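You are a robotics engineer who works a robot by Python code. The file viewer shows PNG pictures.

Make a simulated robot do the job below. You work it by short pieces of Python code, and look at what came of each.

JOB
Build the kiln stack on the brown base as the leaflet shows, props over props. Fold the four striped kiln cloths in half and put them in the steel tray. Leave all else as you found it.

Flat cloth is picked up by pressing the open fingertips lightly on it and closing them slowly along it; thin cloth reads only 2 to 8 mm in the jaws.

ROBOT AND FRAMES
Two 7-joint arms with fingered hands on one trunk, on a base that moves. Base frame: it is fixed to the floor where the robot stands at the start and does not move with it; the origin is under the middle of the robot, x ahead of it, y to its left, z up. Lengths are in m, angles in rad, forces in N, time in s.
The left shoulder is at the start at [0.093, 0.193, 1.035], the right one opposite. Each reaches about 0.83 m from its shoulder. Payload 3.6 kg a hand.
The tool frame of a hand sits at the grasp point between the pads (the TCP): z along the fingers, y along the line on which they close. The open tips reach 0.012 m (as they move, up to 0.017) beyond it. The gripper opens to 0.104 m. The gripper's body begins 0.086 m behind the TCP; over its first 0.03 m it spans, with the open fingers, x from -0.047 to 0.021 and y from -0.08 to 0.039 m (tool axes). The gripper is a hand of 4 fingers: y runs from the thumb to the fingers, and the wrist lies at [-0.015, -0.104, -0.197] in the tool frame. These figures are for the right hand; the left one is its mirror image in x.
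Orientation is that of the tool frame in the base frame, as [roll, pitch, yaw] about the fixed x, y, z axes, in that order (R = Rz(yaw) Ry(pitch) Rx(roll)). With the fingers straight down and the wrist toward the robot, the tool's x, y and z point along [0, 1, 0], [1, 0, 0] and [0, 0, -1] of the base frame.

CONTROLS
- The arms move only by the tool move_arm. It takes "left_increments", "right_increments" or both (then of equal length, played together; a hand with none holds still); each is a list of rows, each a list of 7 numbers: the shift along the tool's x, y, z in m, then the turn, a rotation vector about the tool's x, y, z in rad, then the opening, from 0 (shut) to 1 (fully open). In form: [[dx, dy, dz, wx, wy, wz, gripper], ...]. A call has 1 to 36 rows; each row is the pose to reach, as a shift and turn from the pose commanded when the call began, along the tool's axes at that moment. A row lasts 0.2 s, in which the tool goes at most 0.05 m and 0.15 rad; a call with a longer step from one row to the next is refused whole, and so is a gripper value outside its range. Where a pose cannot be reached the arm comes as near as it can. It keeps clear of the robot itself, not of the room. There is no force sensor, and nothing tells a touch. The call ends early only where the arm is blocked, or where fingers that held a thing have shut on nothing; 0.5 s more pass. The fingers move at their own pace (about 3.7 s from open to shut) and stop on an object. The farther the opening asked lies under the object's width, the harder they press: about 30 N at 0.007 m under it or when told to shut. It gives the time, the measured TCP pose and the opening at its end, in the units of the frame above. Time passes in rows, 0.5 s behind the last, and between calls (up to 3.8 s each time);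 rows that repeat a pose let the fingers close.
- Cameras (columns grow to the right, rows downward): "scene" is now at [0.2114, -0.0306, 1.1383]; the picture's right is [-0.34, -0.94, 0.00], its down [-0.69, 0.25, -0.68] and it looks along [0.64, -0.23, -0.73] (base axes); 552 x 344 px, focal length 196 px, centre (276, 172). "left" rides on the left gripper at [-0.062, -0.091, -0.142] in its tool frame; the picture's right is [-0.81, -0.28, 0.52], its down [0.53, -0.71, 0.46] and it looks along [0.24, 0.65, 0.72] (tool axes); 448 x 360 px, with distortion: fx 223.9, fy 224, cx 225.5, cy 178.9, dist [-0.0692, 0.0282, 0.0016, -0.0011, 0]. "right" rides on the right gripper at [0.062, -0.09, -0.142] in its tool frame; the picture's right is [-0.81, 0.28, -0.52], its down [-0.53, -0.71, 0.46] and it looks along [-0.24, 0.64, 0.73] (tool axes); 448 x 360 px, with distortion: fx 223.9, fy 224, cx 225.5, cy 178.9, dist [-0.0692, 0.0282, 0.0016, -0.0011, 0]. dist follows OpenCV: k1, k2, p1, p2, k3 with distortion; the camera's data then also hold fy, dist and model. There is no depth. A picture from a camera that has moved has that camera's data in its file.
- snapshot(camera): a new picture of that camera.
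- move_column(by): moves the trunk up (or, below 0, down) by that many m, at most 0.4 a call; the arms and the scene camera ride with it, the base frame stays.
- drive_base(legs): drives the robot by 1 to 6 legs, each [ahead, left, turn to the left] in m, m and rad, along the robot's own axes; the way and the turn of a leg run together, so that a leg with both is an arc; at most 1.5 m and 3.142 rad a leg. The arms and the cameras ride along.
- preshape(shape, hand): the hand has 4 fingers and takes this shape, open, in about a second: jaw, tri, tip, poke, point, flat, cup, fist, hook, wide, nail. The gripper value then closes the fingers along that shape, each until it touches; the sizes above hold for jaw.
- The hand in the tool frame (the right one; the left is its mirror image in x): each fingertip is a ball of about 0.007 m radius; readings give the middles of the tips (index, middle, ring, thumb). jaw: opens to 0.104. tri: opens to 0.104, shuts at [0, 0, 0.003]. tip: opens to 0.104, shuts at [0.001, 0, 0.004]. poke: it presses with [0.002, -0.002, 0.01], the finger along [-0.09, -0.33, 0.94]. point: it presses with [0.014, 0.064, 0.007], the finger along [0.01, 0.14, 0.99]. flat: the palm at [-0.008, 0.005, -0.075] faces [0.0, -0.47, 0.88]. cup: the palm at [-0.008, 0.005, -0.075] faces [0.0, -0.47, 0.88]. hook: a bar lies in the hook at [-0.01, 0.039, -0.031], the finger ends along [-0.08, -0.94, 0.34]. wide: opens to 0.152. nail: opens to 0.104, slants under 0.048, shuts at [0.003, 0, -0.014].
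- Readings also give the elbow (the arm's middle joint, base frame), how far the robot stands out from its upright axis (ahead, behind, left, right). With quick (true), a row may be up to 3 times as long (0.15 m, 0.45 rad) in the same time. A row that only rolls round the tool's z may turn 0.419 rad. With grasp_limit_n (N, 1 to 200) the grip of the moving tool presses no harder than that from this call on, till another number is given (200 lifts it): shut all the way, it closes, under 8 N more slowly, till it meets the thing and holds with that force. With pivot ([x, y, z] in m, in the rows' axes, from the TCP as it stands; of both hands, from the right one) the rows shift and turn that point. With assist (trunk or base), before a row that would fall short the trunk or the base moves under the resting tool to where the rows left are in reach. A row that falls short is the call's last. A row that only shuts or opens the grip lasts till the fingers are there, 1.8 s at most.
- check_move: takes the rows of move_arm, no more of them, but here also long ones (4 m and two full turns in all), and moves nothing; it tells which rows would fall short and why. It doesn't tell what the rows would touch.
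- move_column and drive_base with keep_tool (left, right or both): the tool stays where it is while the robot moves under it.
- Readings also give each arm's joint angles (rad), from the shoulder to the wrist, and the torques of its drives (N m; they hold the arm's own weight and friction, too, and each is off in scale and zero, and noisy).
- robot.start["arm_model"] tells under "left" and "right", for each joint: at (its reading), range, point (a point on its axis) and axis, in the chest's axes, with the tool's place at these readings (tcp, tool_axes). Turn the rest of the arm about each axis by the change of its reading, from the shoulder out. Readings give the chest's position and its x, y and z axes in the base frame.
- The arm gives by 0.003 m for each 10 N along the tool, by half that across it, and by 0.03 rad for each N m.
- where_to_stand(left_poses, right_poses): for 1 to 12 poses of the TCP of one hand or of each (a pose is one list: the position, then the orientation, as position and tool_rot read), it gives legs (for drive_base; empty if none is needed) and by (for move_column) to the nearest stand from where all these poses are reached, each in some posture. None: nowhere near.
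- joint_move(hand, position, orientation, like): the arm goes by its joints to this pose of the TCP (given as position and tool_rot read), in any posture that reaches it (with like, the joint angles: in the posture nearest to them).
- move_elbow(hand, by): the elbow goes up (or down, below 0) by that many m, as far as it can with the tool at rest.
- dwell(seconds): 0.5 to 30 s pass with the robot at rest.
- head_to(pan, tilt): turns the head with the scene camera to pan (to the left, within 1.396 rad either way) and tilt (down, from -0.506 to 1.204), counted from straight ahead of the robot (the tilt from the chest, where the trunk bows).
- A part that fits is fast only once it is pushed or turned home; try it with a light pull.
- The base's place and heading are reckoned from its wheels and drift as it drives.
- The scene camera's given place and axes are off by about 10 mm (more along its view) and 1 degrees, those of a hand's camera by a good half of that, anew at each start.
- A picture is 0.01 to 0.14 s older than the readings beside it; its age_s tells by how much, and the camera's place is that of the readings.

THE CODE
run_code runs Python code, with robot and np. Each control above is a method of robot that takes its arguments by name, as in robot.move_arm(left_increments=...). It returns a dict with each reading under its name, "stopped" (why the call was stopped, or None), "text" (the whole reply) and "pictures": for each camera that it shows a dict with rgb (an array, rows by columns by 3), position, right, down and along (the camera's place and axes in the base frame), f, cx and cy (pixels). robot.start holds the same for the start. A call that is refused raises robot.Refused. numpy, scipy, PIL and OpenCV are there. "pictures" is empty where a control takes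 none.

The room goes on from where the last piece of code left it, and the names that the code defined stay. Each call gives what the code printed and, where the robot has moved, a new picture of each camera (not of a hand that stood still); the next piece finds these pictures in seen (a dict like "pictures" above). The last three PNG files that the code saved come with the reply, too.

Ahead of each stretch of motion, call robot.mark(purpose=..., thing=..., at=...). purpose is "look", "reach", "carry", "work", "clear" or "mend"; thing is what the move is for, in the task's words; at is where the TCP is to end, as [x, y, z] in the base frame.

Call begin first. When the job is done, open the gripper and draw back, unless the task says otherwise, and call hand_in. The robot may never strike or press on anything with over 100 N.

Request:
begin()

```text
The code runs in /workdir/runs/start0.
time_s: 0.0
left_position: [0.5022, 0.0372, 1.0408]
left_tool_rot: [-3.14, -0.002, 1.571]
left_width: 0.1036
left_shape: jaw
left_fingertips: [[-0.0057, 0.0586, 0.0032], [0.0113, 0.0587, 0.0038], [0.0285, 0.0597, -0.0006], [0.0005, -0.0591, 0.0016]]
left_joint angles: [2.63, 0.531, -1.384, 1.922, 1.422, -1.705, 1.361]
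left_joint torques: [10.88, 0.6, 4.28, -4.2, -0.58, 0.15, 0.02]
left_elbow: [0.349, 0.326, 1.158]
right_position: [0.3864, -0.28, 1.105]
right_tool_rot: [3.14, 0.0, 1.571]
right_width: 0.1036
right_shape: jaw
right_fingertips: [[0.0055, 0.0575, 0.0032], [-0.0112, 0.0586, 0.0039], [-0.0287, 0.0593, 0.0], [-0.0003, -0.0587, 0.0017]]
right_joint angles: [0.895, 2.03, 0.51, 2.129, 1.979, -1.422, 0.73]
right_joint torques: [3.57, 8.65, 3.73, -4.01, -0.33, 0.6, 0.12]
right_elbow: [0.078, -0.466, 1.187]
trunk travel left (down, up): [-0.263, 0.273]
robot x, y, heading: [0.0018, -0.0025, 0.004]
stands out: [0.58, 0.29, 0.39, 0.54]
chest position: [0.0772, 0.0, 1.047]
chest axes: [[0.808, 0.0, -0.5891], [0.0, 1.0, 0.0], [0.5891, 0.0, 0.808]]
head pan, tilt: [-0.347, 0.82]
at 0 s; pictures: scene, right, left
```

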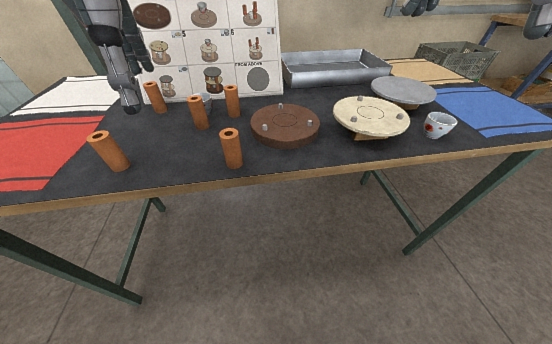

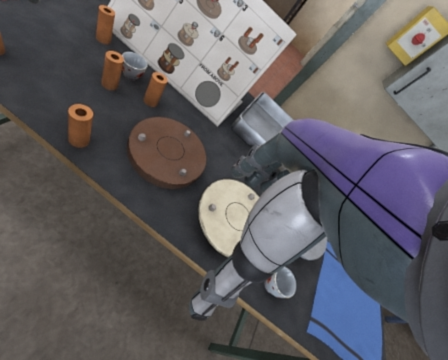

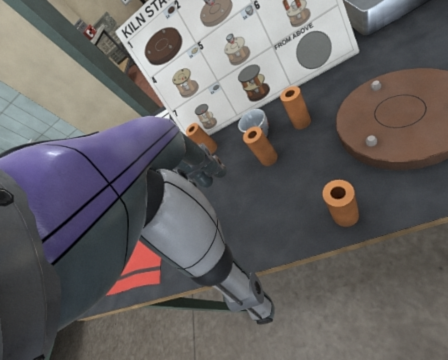

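```python
from PIL import Image
import numpy as np, cv2
print(robot.start.keys())
for k,v in robot.start.items():
    if k not in('pictures','text'): print(k, v)
for c,p in robot.start['pictures'].items():
    print(c,{k:v for k,v in p.items() if k!='rgb'})
def save(p,name,s=3,crop=None):
    im=p['rgb'] if isinstance(p,dict) else p
    if crop: im=im[crop[1]:crop[3],crop[0]:crop[2]]
    im=cv2.resize(np.ascontiguousarray(im),None,fx=s,fy=s,interpolation=cv2.INTER_CUBIC)
    Image.fromarray(im).save(name)
P=robot.start['pictures']
save(P['scene'],'a.png',3)
save(P['left'],'b.png',5,(100,0,380,160))
save(P['right'],'c.png',5,(80,0,320,200))
```

```text
dict_keys(['stopped', 'text', 'time_s', 'left_position', 'left_tool_rot', 'left_width', 'left_shape', 'left_fingertips', 'left_joint angles', 'left_joint torques', 'left_elbow', 'right_position', 'right_tool_rot', 'right_width', 'right_shape', 'right_fingertips', 'right_joint angles', 'right_joint torques', 'right_elbow', 'trunk travel left (down, up)', 'robot x, y, heading', 'stands out', 'chest position', 'chest axes', 'head pan, tilt', 'pictures', 'arm_model'])
stopped None
time_s 0.0
left_position [0.5022, 0.0372, 1.0408]
left_tool_rot [-3.14, -0.002, 1.571]
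left_width 0.1036
left_shape jaw
left_fingertips [[-0.0057, 0.0586, 0.0032], [0.0113, 0.0587, 0.0038], [0.0285, 0.0597, -0.0006], [0.0005, -0.0591, 0.0016]]
left_joint angles [2.63, 0.531, -1.384, 1.922, 1.422, -1.705, 1.361]
left_joint torques [10.88, 0.6, 4.28, -4.2, -0.58, 0.15, 0.02]
left_elbow [0.349, 0.326, 1.158]
right_position [0.3864, -0.28, 1.105]
right_tool_rot [3.14, 0.0, 1.571]
right_width 0.1036
right_shape jaw
right_fingertips [[0.0055, 0.0575, 0.0032], [-0.0112, 0.0586, 0.0039], [-0.0287, 0.0593, 0.0], [-0.0003, -0.0587, 0.0017]]
right_joint angles [0.895, 2.03, 0.51, 2.129, 1.979, -1.422, 0.73]
right_joint torques [3.57, 8.65, 3.73, -4.01, -0.33, 0.6, 0.12]
right_elbow [0.078, -0.466, 1.187]
trunk travel left (down, up) [-0.263, 0.273]
robot x, y, heading [0.0018, -0.0025, 0.004]
stands out [0.58, 0.29, 0.39, 0.54]
chest position [0.0772, 0.0, 1.047]
chest axes [[0.808, 0.0, -0.5891], [0.0, 1.0, 0.0], [0.5891, 0.0, 0.808]]
head pan, tilt [-0.347, 0.82]
arm_model {'left': {'at': [2.63073, 0.53093, -1.38405, 1.92108, 1.42227, -1.70588, 1.36188], 'range': [[-1.15192, 2.96706], [-0.40143, 2.56563], [-2.56563, 2.56563], [0.03491, 2.51327], [-2.86234, 2.86234], [-2.00713, 2.00713], [-3.00197, 3.00197]], 'point': [[0.02, 0.1246, 0.0], [0.02, 0.1926, 0.0], [0.0595, 0.24, 0.0704], [0.1539, 0.3259, 0.25], [0.16, 0.2419, 0.2975], [0.1466, 0.052, 0.3435], [0.1992, 0.052, 0.3274]], 'axis': [[0.0, -1.0, 0.0], [-0.8723, 0.0, 0.4889], [-0.4216, -0.5063, -0.7523], [0.9031, -0.1601, -0.3984], [0.0684, 0.9696, -0.2348], [-0.2856, -0.2065, -0.9358], [-0.9564, -0.0008, 0.2921]], 'slides': [False, False, False, False, False, False, False], 'tcp': [0.347, 0.0372, 0.2453], 'tool_axes': [[-0.0005, 1.0, 0.0012], [0.8088, -0.0003, 0.588], [0.588, 0.0012, -0.8088]]}, 'right': {'at':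 [0.89605, 2.02895, 0.51051, 2.12983, 1.97885, -1.42192, 0.72902], 'range': [[-1.15192, 2.96706], [-0.40143, 2.56563], [-2.56563, 2.56563], [0.03491, 2.51327], [-2.86234, 2.86234], [-2.00713, 2.00713], [-3.00197, 3.00197]], 'point': [[0.02, -0.1246, 0.0], [0.02, -0.1926, 0.0], [-0.0123, -0.2766, 0.0259], [-0.0818, -0.4661, 0.1141], [-0.0545, -0.4242, 0.1968], [0.015, -0.2952, 0.3266], [0.0677, -0.2952, 0.3107]], 'axis': [[0.0, -1.0, 0.0], [-0.6247, 0.0, -0.7809], [-0.3454, -0.8969, 0.2763], [-0.9163, 0.3859, 0.1073], [0.3552, 0.6588, 0.6632], [0.1937, -0.7459, 0.6373], [0.9571, 0.0009, -0.2898]], 'slides': [False, False, False, False, False, False, False], 'tcp': [0.2157, -0.28, 0.229], 'tool_axes': [[-0.0008, 1.0, 0.0004], [0.8074, 0.0004, 0.59], [0.59, 0.0008, -0.8074]]}}
scene {'position': array([ 0.2114, -0.0306,  1.1383]), 'right': array([-0.3397, -0.9405,  0.    ]), 'down': array([-0.6875,  0.2483, -0.6825]), 'along': array([ 0.6419, -0.2318, -0.7309]), 'f': 195.8, 'cx': 276.0, 'cy': 172.0, 'age_s': 0.031}
right {'position': array([ 0.2954, -0.2173,  1.2465]), 'right': array([ 0.275 , -0.8107,  0.5168]), 'down': array([-0.713 , -0.5326, -0.456 ]), 'along': array([ 0.645 , -0.2431, -0.7245]), 'f': 223.9, 'cx': 225.5, 'cy': 178.9, 'fy': 224.0, 'dist': array([-0.0692,  0.0282,  0.0016, -0.0011,  0.    ]), 'model': 'radial', 'age_s': 0.03}
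left {'position': array([ 0.4115, -0.0251,  1.1826]), 'right': array([-0.2766, -0.8096, -0.5178]), 'down': array([-0.7137,  0.5339, -0.4536]), 'along': array([ 0.6436,  0.244 , -0.7254]), 'f': 223.9, 'cx': 225.5, 'cy': 178.9, 'fy': 224.0, 'dist': array([-0.0692,  0.0282,  0.0016, -0.0011,  0.    ]), 'model': 'radial', 'age_s': 0.028}
at 0 s; pictures: a.png, b.png, c.png
```

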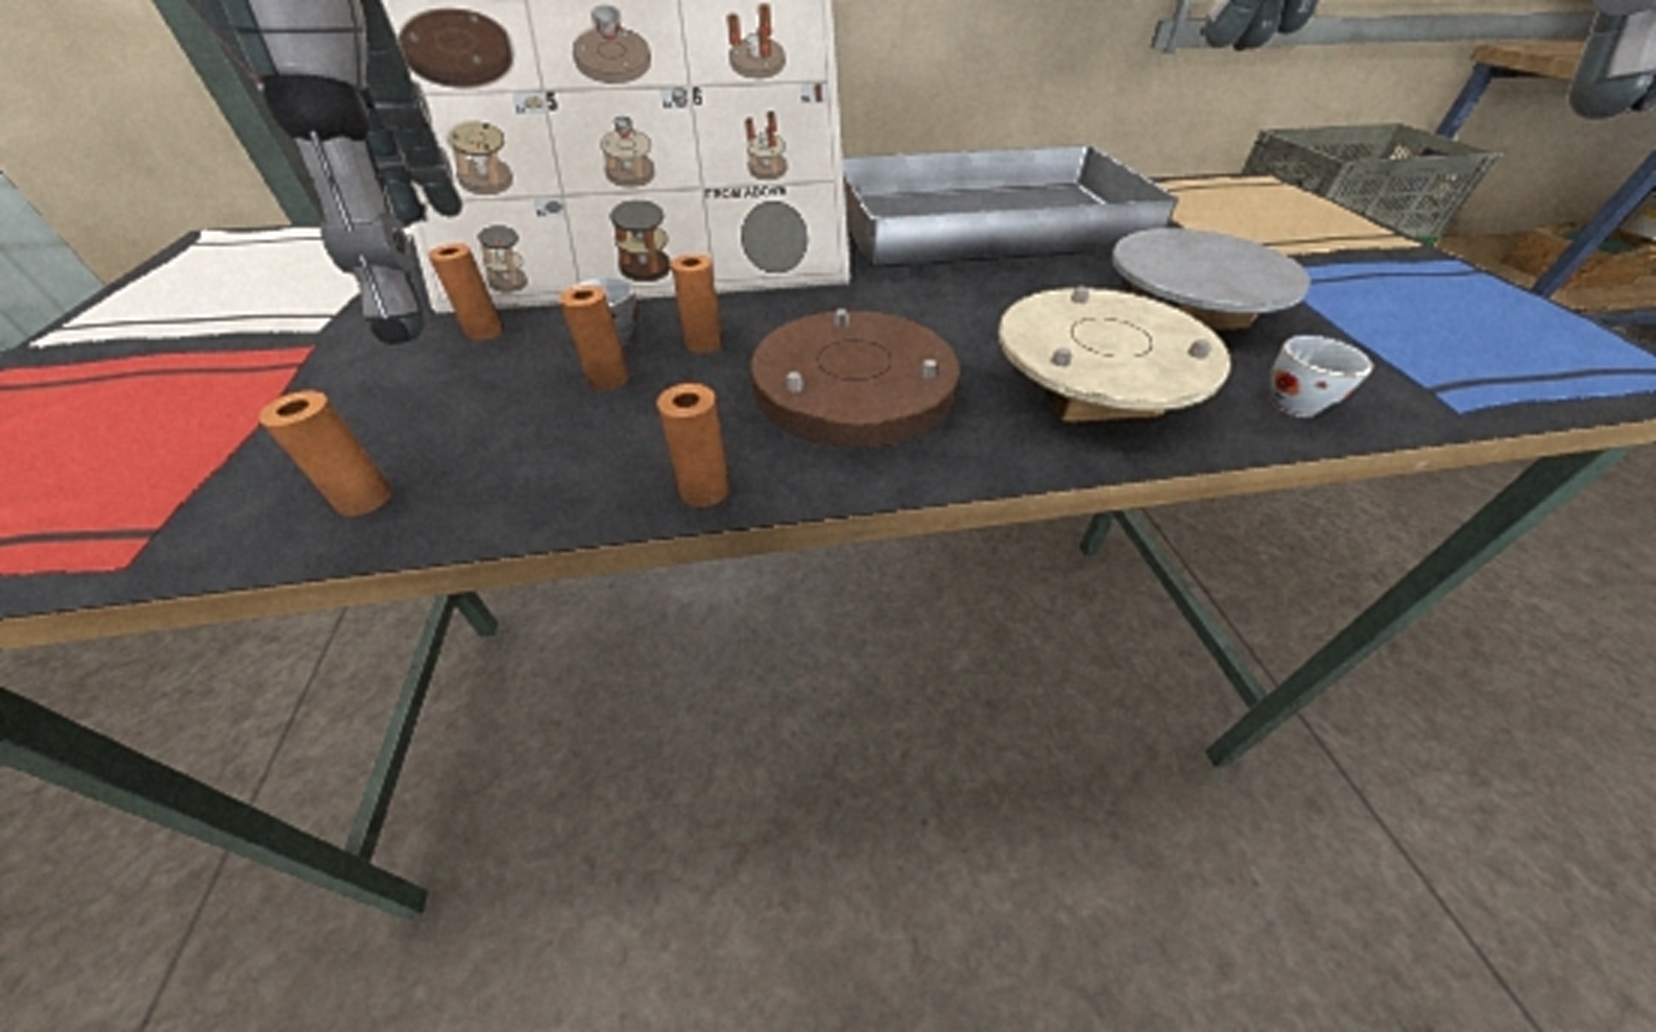

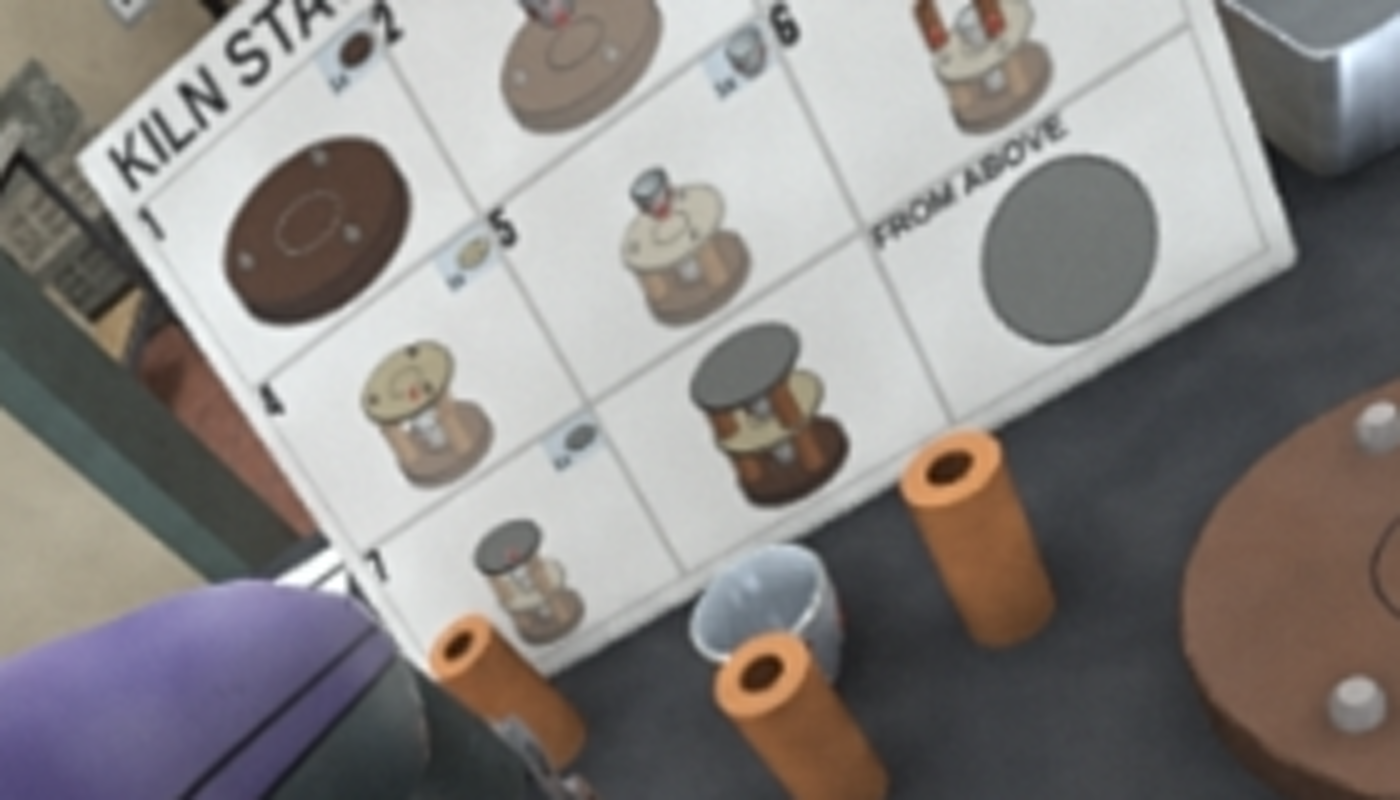

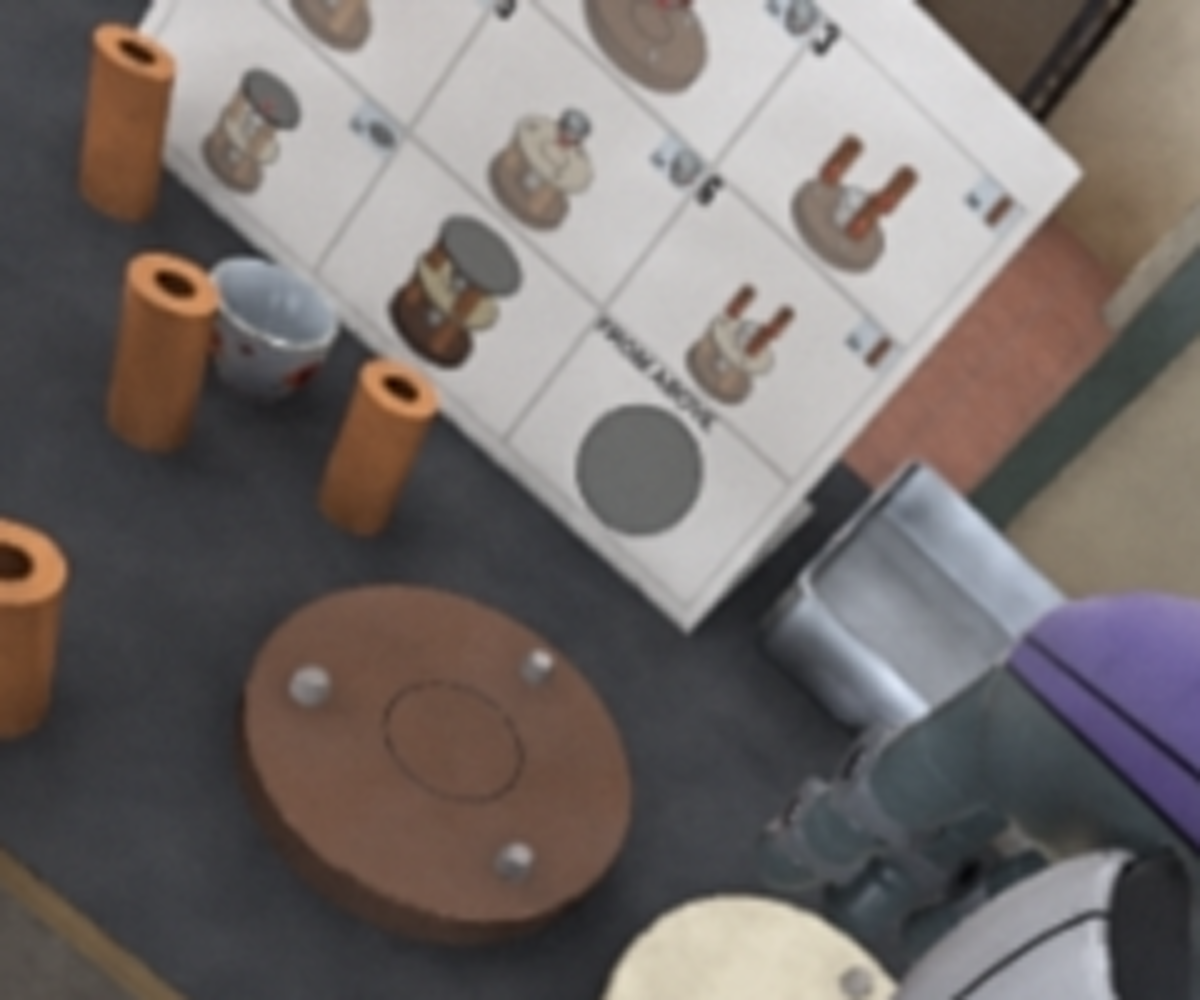

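```python
from scipy.spatial.transform import Rotation as Rot
import pickle
LOG={}
LOG['s0']=P['scene'];LOG['l0']=P['left'];LOG['r0']=P['right']
robot.mark(purpose="look",thing="leaflet",at=[0.5022,0.0372,1.0408])
r=robot.head_to(pan=0.15,tilt=0.45)
print(r['text'])
print(r['pictures'].keys())
p=r['pictures'].get('scene') or robot.snapshot(camera='scene')['pictures']['scene']
LOG['s1']=p
print({k:v for k,v in p.items() if k!='rgb'})
save(p,'a.png',3)
```

```text
time_s: 1.3
left_position: [0.5022, 0.0372, 1.0408]
left_tool_rot: [-3.14, -0.002, 1.571]
left_width: 0.1036
left_shape: jaw
left_fingertips: [[-0.0057, 0.0586, 0.0032], [0.0113, 0.0587, 0.0038], [0.0285, 0.0597, -0.0006], [0.0005, -0.0591, 0.0016]]
left_joint angles: [2.63, 0.531, -1.384, 1.922, 1.422, -1.705, 1.361]
left_joint torques: [11.62, 1.2, 4.38, -4.39, -0.56, 0.13, 0.13]
left_elbow: [0.349, 0.326, 1.158]
right_position: [0.3864, -0.28, 1.105]
right_tool_rot: [3.14, 0.0, 1.571]
right_width: 0.1036
right_shape: jaw
right_fingertips: [[0.0055, 0.0575, 0.0032], [-0.0112, 0.0586, 0.0039], [-0.0287, 0.0593, 0.0], [-0.0003, -0.0587, 0.0017]]
right_joint angles: [0.895, 2.028, 0.51, 2.129, 1.979, -1.422, 0.73]
right_joint torques: [3.74, 8.86, 3.54, -3.87, -0.3, 0.59, 0.07]
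right_elbow: [0.078, -0.466, 1.187]
trunk travel left (down, up): [-0.263, 0.273]
robot x, y, heading: [0.0018, -0.0025, 0.004]
stands out: [0.58, 0.29, 0.39, 0.54]
chest position: [0.0772, 0.0, 1.047]
chest axes: [[0.808, 0.0, -0.5891], [0.0, 1.0, 0.0], [0.5891, 0.0, 0.808]]
head pan, tilt: [0.15, 0.452]
dict_keys([])
{'position': array([0.231 , 0.0157, 1.1747]), 'right': array([ 0.149 , -0.9888,  0.    ]), 'down': array([-0.4314, -0.065 , -0.8998]), 'along': array([ 0.8898,  0.1341, -0.4363]), 'f': 195.8, 'cx': 276.0, 'cy': 172.0, 'age_s': 0.026}
at 1 s; pictures: scene, a.png
```

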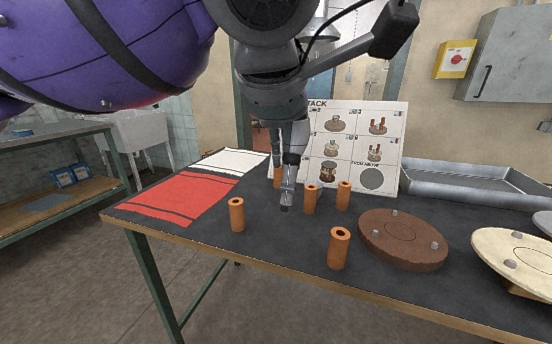

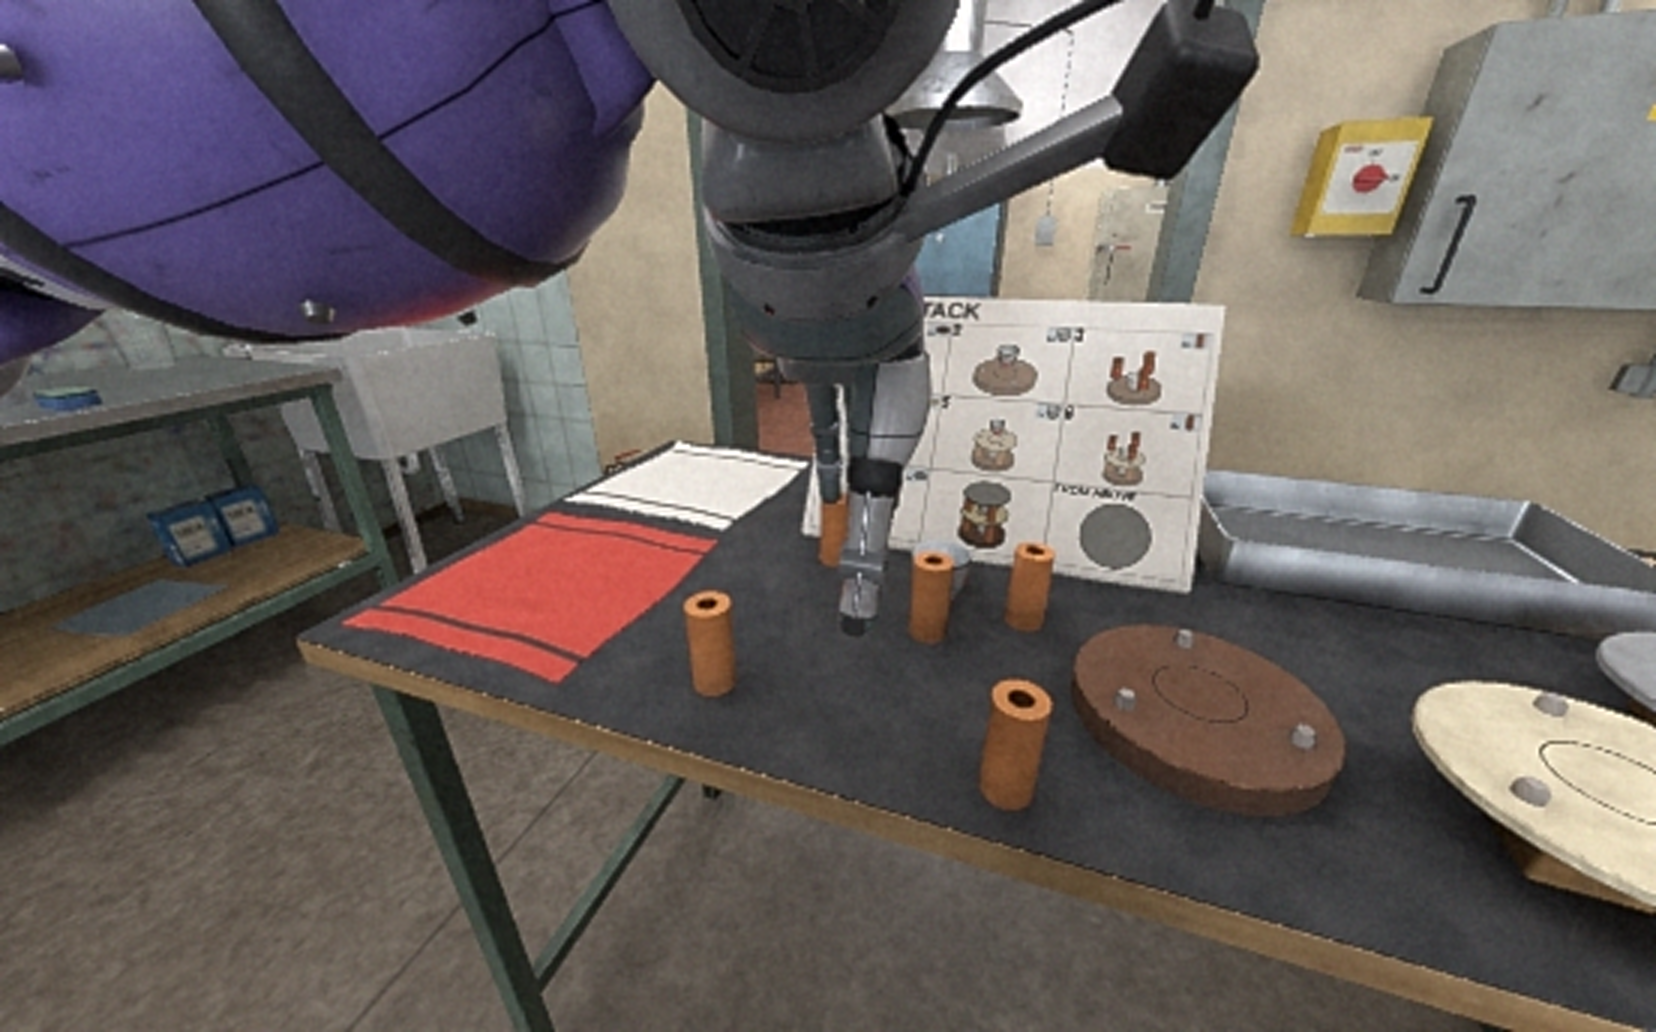

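```python
def ray(p,u,v):
    f=p['f'];fy=p.get('fy',f)
    if 'dist' in p and p['dist'] is not None:
        K=np.array([[f,0,p['cx']],[0,fy,p['cy']],[0,0,1.]])
        x,y=cv2.undistortPoints(np.array([[[u,v]]],float),K,np.array(p['dist'],float))[0,0]
    else: x,y=(u-p['cx'])/f,(v-p['cy'])/fy
    d=np.array(p['along'])+x*np.array(p['right'])+y*np.array(p['down'])
    return np.array(p['position'],float),d/np.linalg.norm(d)
def proj(p,X):
    X=np.atleast_2d(np.array(X,float))-p['position']
    z=X@p['along'];x=X@p['right']/z;y=X@p['down']/z
    if 'dist' in p and p['dist'] is not None:
        k1,k2,p1,p2,k3=p['dist'];r2=x*x+y*y;g=1+k1*r2+k2*r2*r2+k3*r2**3
        x,y=x*g+2*p1*x*y+p2*(r2+2*x*x),y*g+p1*(r2+2*y*y)+2*p2*x*y
    return np.stack([p['cx']+p['f']*x,p['cy']+p.get('fy',p['f'])*y],1)
def onz(p,u,v,z):
    o,d=ray(p,u,v);return o+d*(z-o[2])/d[2]
def tri(obs):
    A=np.zeros((3,3));b=np.zeros(3)
    for p,u,v in obs:
        o,d=ray(p,u,v);M=np.eye(3)-np.outer(d,d);A+=M;b+=M@o
    X=np.linalg.solve(A,b)
    return X,[np.round(proj(p,X)[0]-[u,v],1) for p,u,v in obs]
np.set_printoptions(precision=4,suppress=True,linewidth=150)
def zoom(p,name,crop,s=6,pts=None,grid=10):
    im=p['rgb'][crop[1]:crop[3],crop[0]:crop[2]]
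    im=cv2.resize(np.ascontiguousarray(im),None,fx=s,fy=s,interpolation=cv2.INTER_CUBIC)
    if grid:
        for x in range((crop[0]//grid+1)*grid,crop[2],grid):
            X=int((x-crop[0]+.5)*s);cv2.line(im,(X,0),(X,8),(255,255,0),1)
            if x%(2*grid)==0: cv2.putText(im,str(x),(X-12,20),0,.4,(255,255,0),1)
        for y in range((crop[1]//grid+1)*grid,crop[3],grid):
            Y=int((y-crop[1]+.5)*s);cv2.line(im,(0,Y),(8,Y),(255,255,0),1)
            if y%(2*grid)==0: cv2.putText(im,str(y),(10,Y+4),0,.4,(255,255,0),1)
    if pts is not None:
        for u,v in proj(p,pts):
            if np.isfinite(u) and abs(u)<5000 and abs(v)<5000:
                cv2.circle(im,(int((u-crop[0]+.5)*s),int((v-crop[1]+.5)*s)),1,(0,255,0),-1)
    Image.fromarray(im).save(name)
    return im
def avg(cam,n=6):
    ps=[robot.snapshot(camera=cam)['pictures'][cam] for _ in range(n)]
    p=dict(ps[-1]);p['rgb']=np.mean([q['rgb'].astype(float) for q in ps],0).round().astype(np.uint8);return p
LOG['s1']=avg('scene');LOG['l0']=avg('left');LOG['r0']=avg('right')
zoom(LOG['s1'],'a.png',(290,90,420,210),10)
zoom(LOG['l0'],'b.png',(110,0,448,240),4)
zoom(LOG['r0'],'c.png',(0,0,340,310),4)
```

```text
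at 1 s; pictures: a.png, b.png, c.png
```

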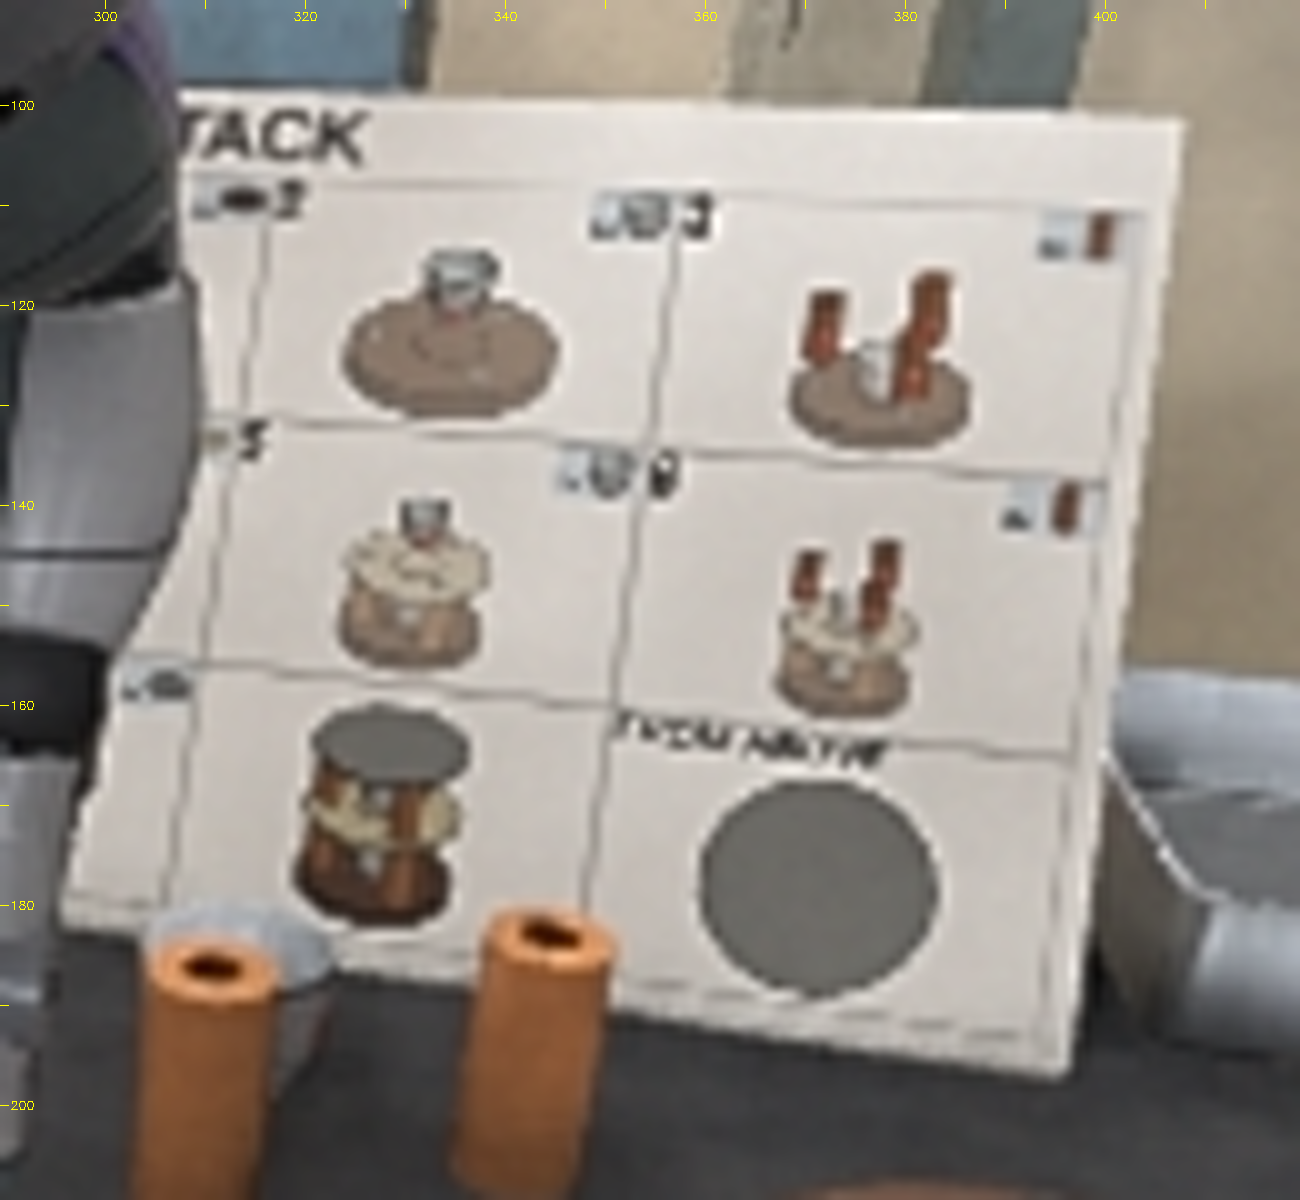

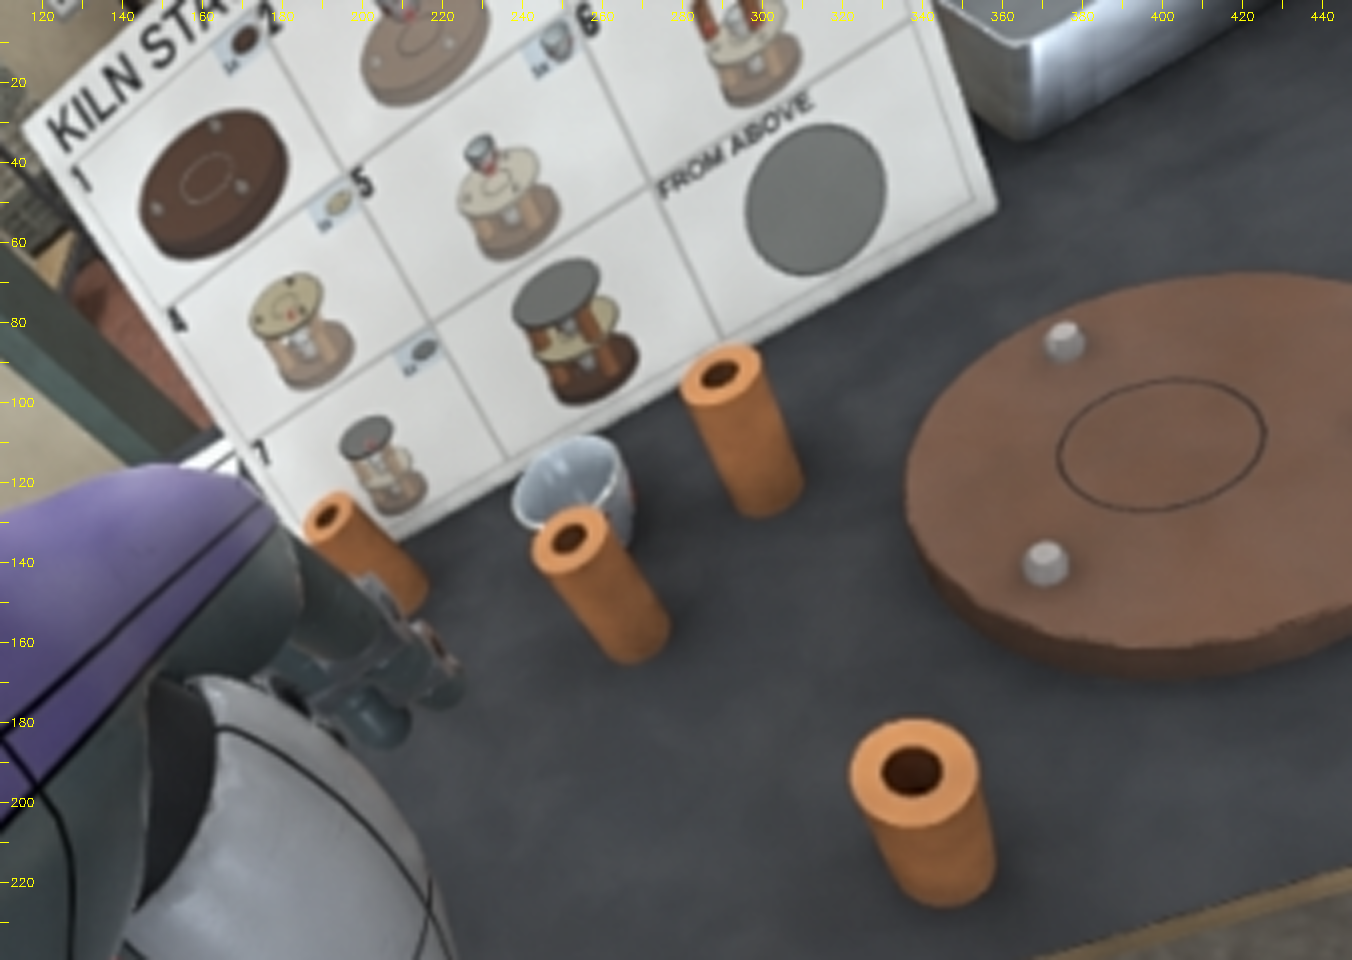

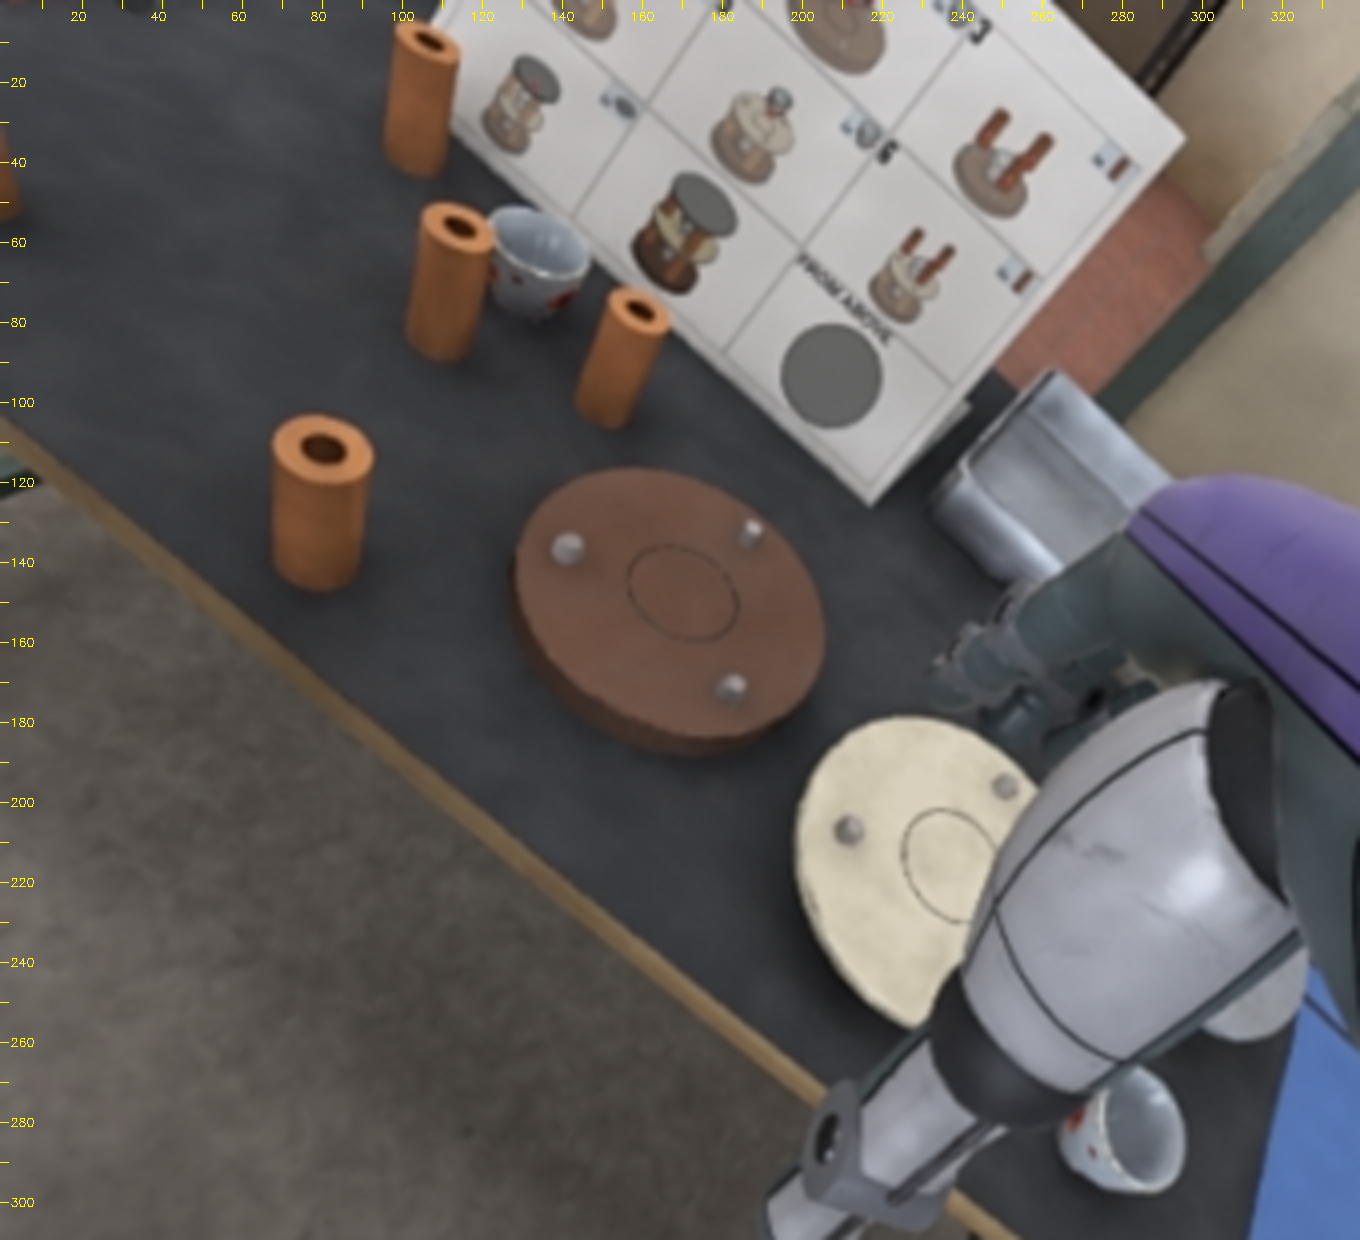

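```python
s0,s1,l0,r0=LOG['s0'],LOG['s1'],LOG['l0'],LOG['r0']
def z4(x,y,c,s): return (c[0]+x/s-.5,c[1]+y/s-.5)
L=lambda x,y:(l0,)+z4(x,y,(110,0),4)
Rr=lambda x,y:(r0,)+z4(x,y,(0,0),4)
S0=lambda x,y:(s0,)+z4(x,y,(0,0),3)
S1=lambda x,y:(s1,)+z4(x,y,(0,0),3)
items={'pA':[L(912,771),Rr(324,449),S0(686,400),S1(1021,699)],
'pB':[L(569,538),Rr(459,227),S0(584,295),S1(933,561)],
'pC':[L(719,374),Rr(640,310),S0(693,262),S1(1034,550)],
'pD':[L(326,516),Rr(429,40),S0(450,251)],
'pE':[S0(294,407),S1(707,603)],
'peg1':[L(1045,556),Rr(569,544),S0(795,378),S1(1126,694)],
'peg2':[L(1065,333),Rr(753,527),S0(842,313),S1(1185,634)],
'peg3':[Rr(735,683),S0(930,364),S1(1305,731)],
'ring':[L(1161,445),Rr(683,593),S0(854,359),S1(1200,693)]}
for k,o in items.items(): print(k,*tri(o), '| hand only', tri(o[:2])[0])
robot.mark(purpose="look",thing="props and kiln cloths",at=[0.3864,-0.28,1.105])
robot.head_to(pan=-0.6,tilt=0.55)
LOG['s2']=avg('scene');zoom(LOG['s2'],'a.png',(0,0,552,344),3,grid=20)
```

```text
pA [ 0.5306 -0.0566  0.9177] [array([-2.7,  2.2]), array([-1.2,  3.2]), array([ 3.6, -0.5]), array([-2.2, -3.9])] | hand only [ 0.5271 -0.0595  0.9298]
pB [ 0.7011 -0.0052  0.9148] [array([-1.7,  1.8]), array([-0.5,  1.9]), array([2.9, 0.4]), array([-0.9, -2.5])] | hand only [ 0.6913 -0.0101  0.9264]
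pC [ 0.73   -0.0972  0.9169] [array([-1.3,  1.7]), array([-0.5,  1.7]), array([ 1.9, -0. ]), array([-0.9, -2.1])] | hand only [ 0.7226 -0.0986  0.9259]
pD [0.8382 0.1047 0.9119] [array([-2.3,  0.6]), array([-0.3,  0.2]), array([2.3, 0.2])] | hand only [0.8222 0.095  0.9213]
pE [0.5332 0.1415 0.9591] [array([ 0.1, -0.1]), array([-0.1,  0.1])] | hand only [0.5332 0.1415 0.9591]
peg1 [ 0.5934 -0.1448  0.8759] [array([-1.4,  2.3]), array([-0.4,  2.4]), array([ 2.1, -0.8]), array([-2.3, -3. ])] | hand only [ 0.5896 -0.1444  0.8867]
peg2 [ 0.6754 -0.2149  0.8772] [array([-1.2,  1.9]), array([-0.7,  2.5]), array([ 1.6, -0.6]), array([-2. , -2.8])] | hand only [ 0.6705 -0.2129  0.8875]
peg3 [ 0.5717 -0.2502  0.878 ] [array([-1.,  3.]), array([ 1.4, -0.5]), array([-3.8, -3.5])] | hand only [ 0.5819 -0.2506  0.8722]
ring [ 0.612  -0.2033  0.8694] [array([-1.6,  2.2]), array([-0.8,  2.4]), array([ 2.3, -0.6]), array([-2.6, -3.4])] | hand only [ 0.6084 -0.2019  0.8798]
at 3 s; pictures: scene, a.png
```

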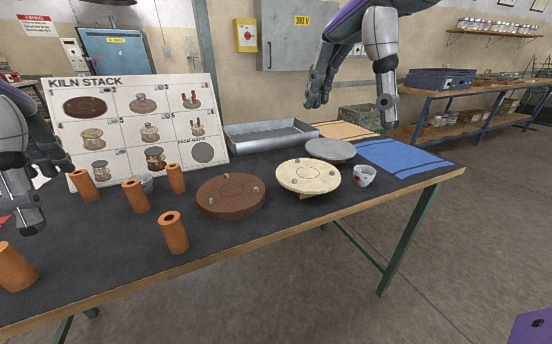

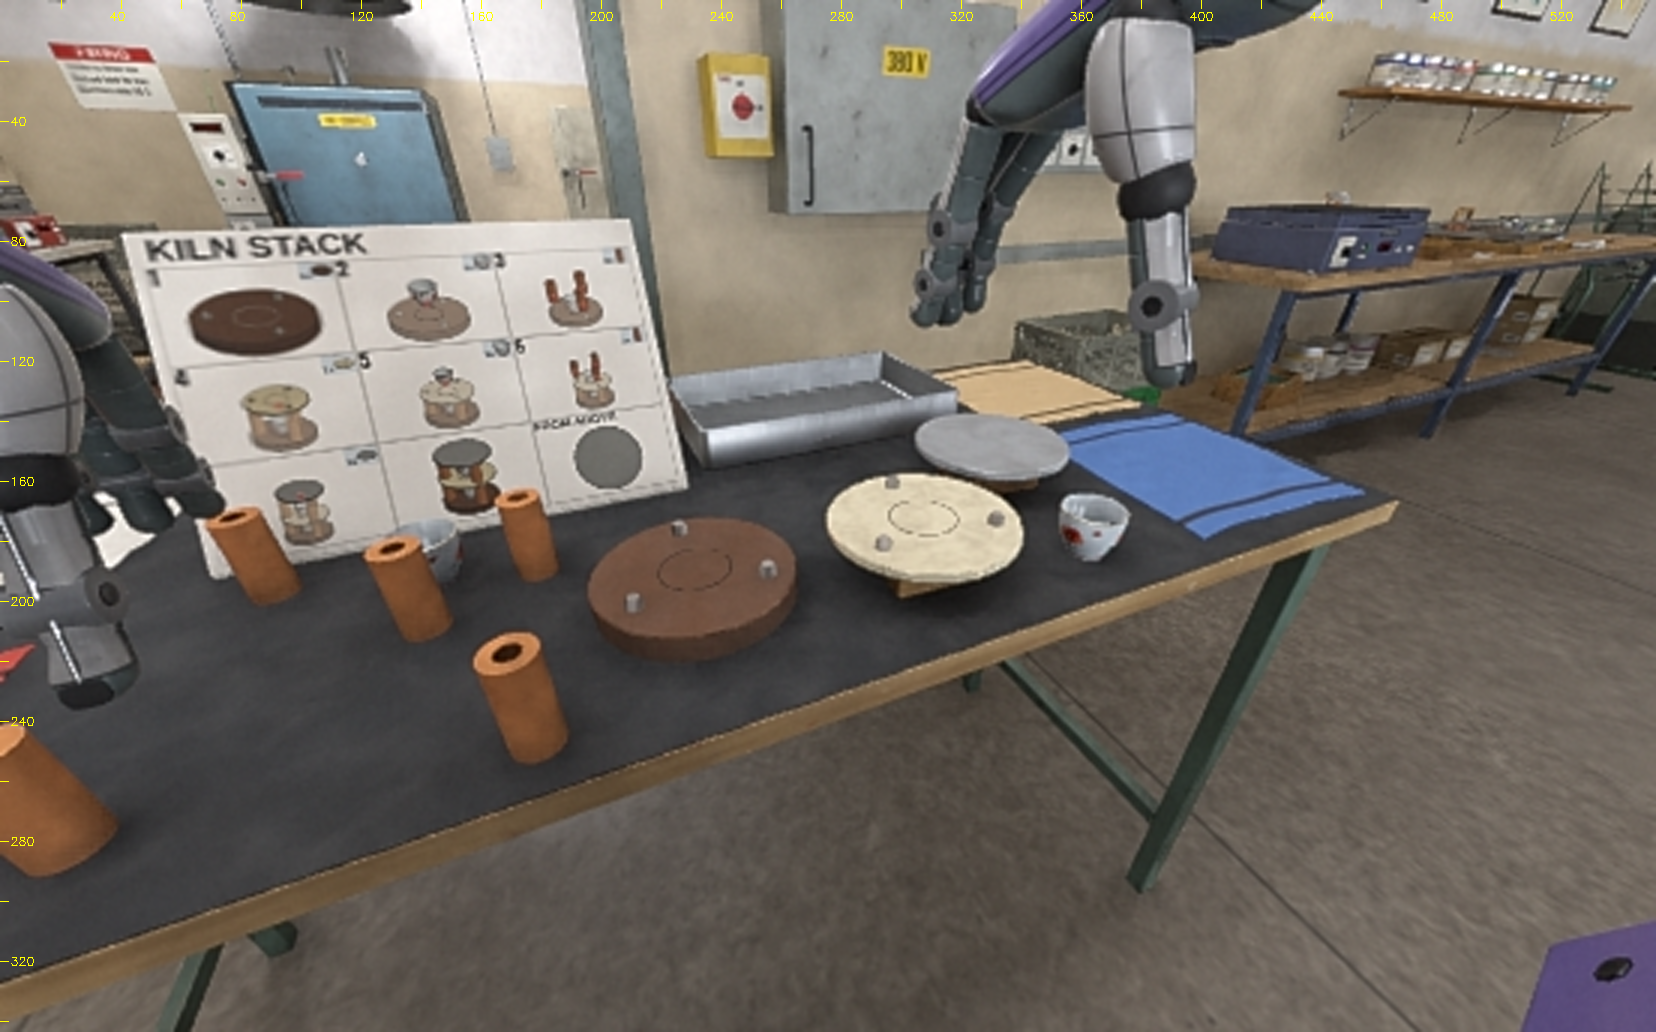

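```python
s2=LOG['s2']
zoom(s2,'a.png',(190,105,470,225),6)
zoom(s2,'b.png',(30,65,240,215),7)
zoom(s1,'c.png',(90,135,360,280),6)
```

```text
at 3 s; pictures: a.png, b.png, c.png
```

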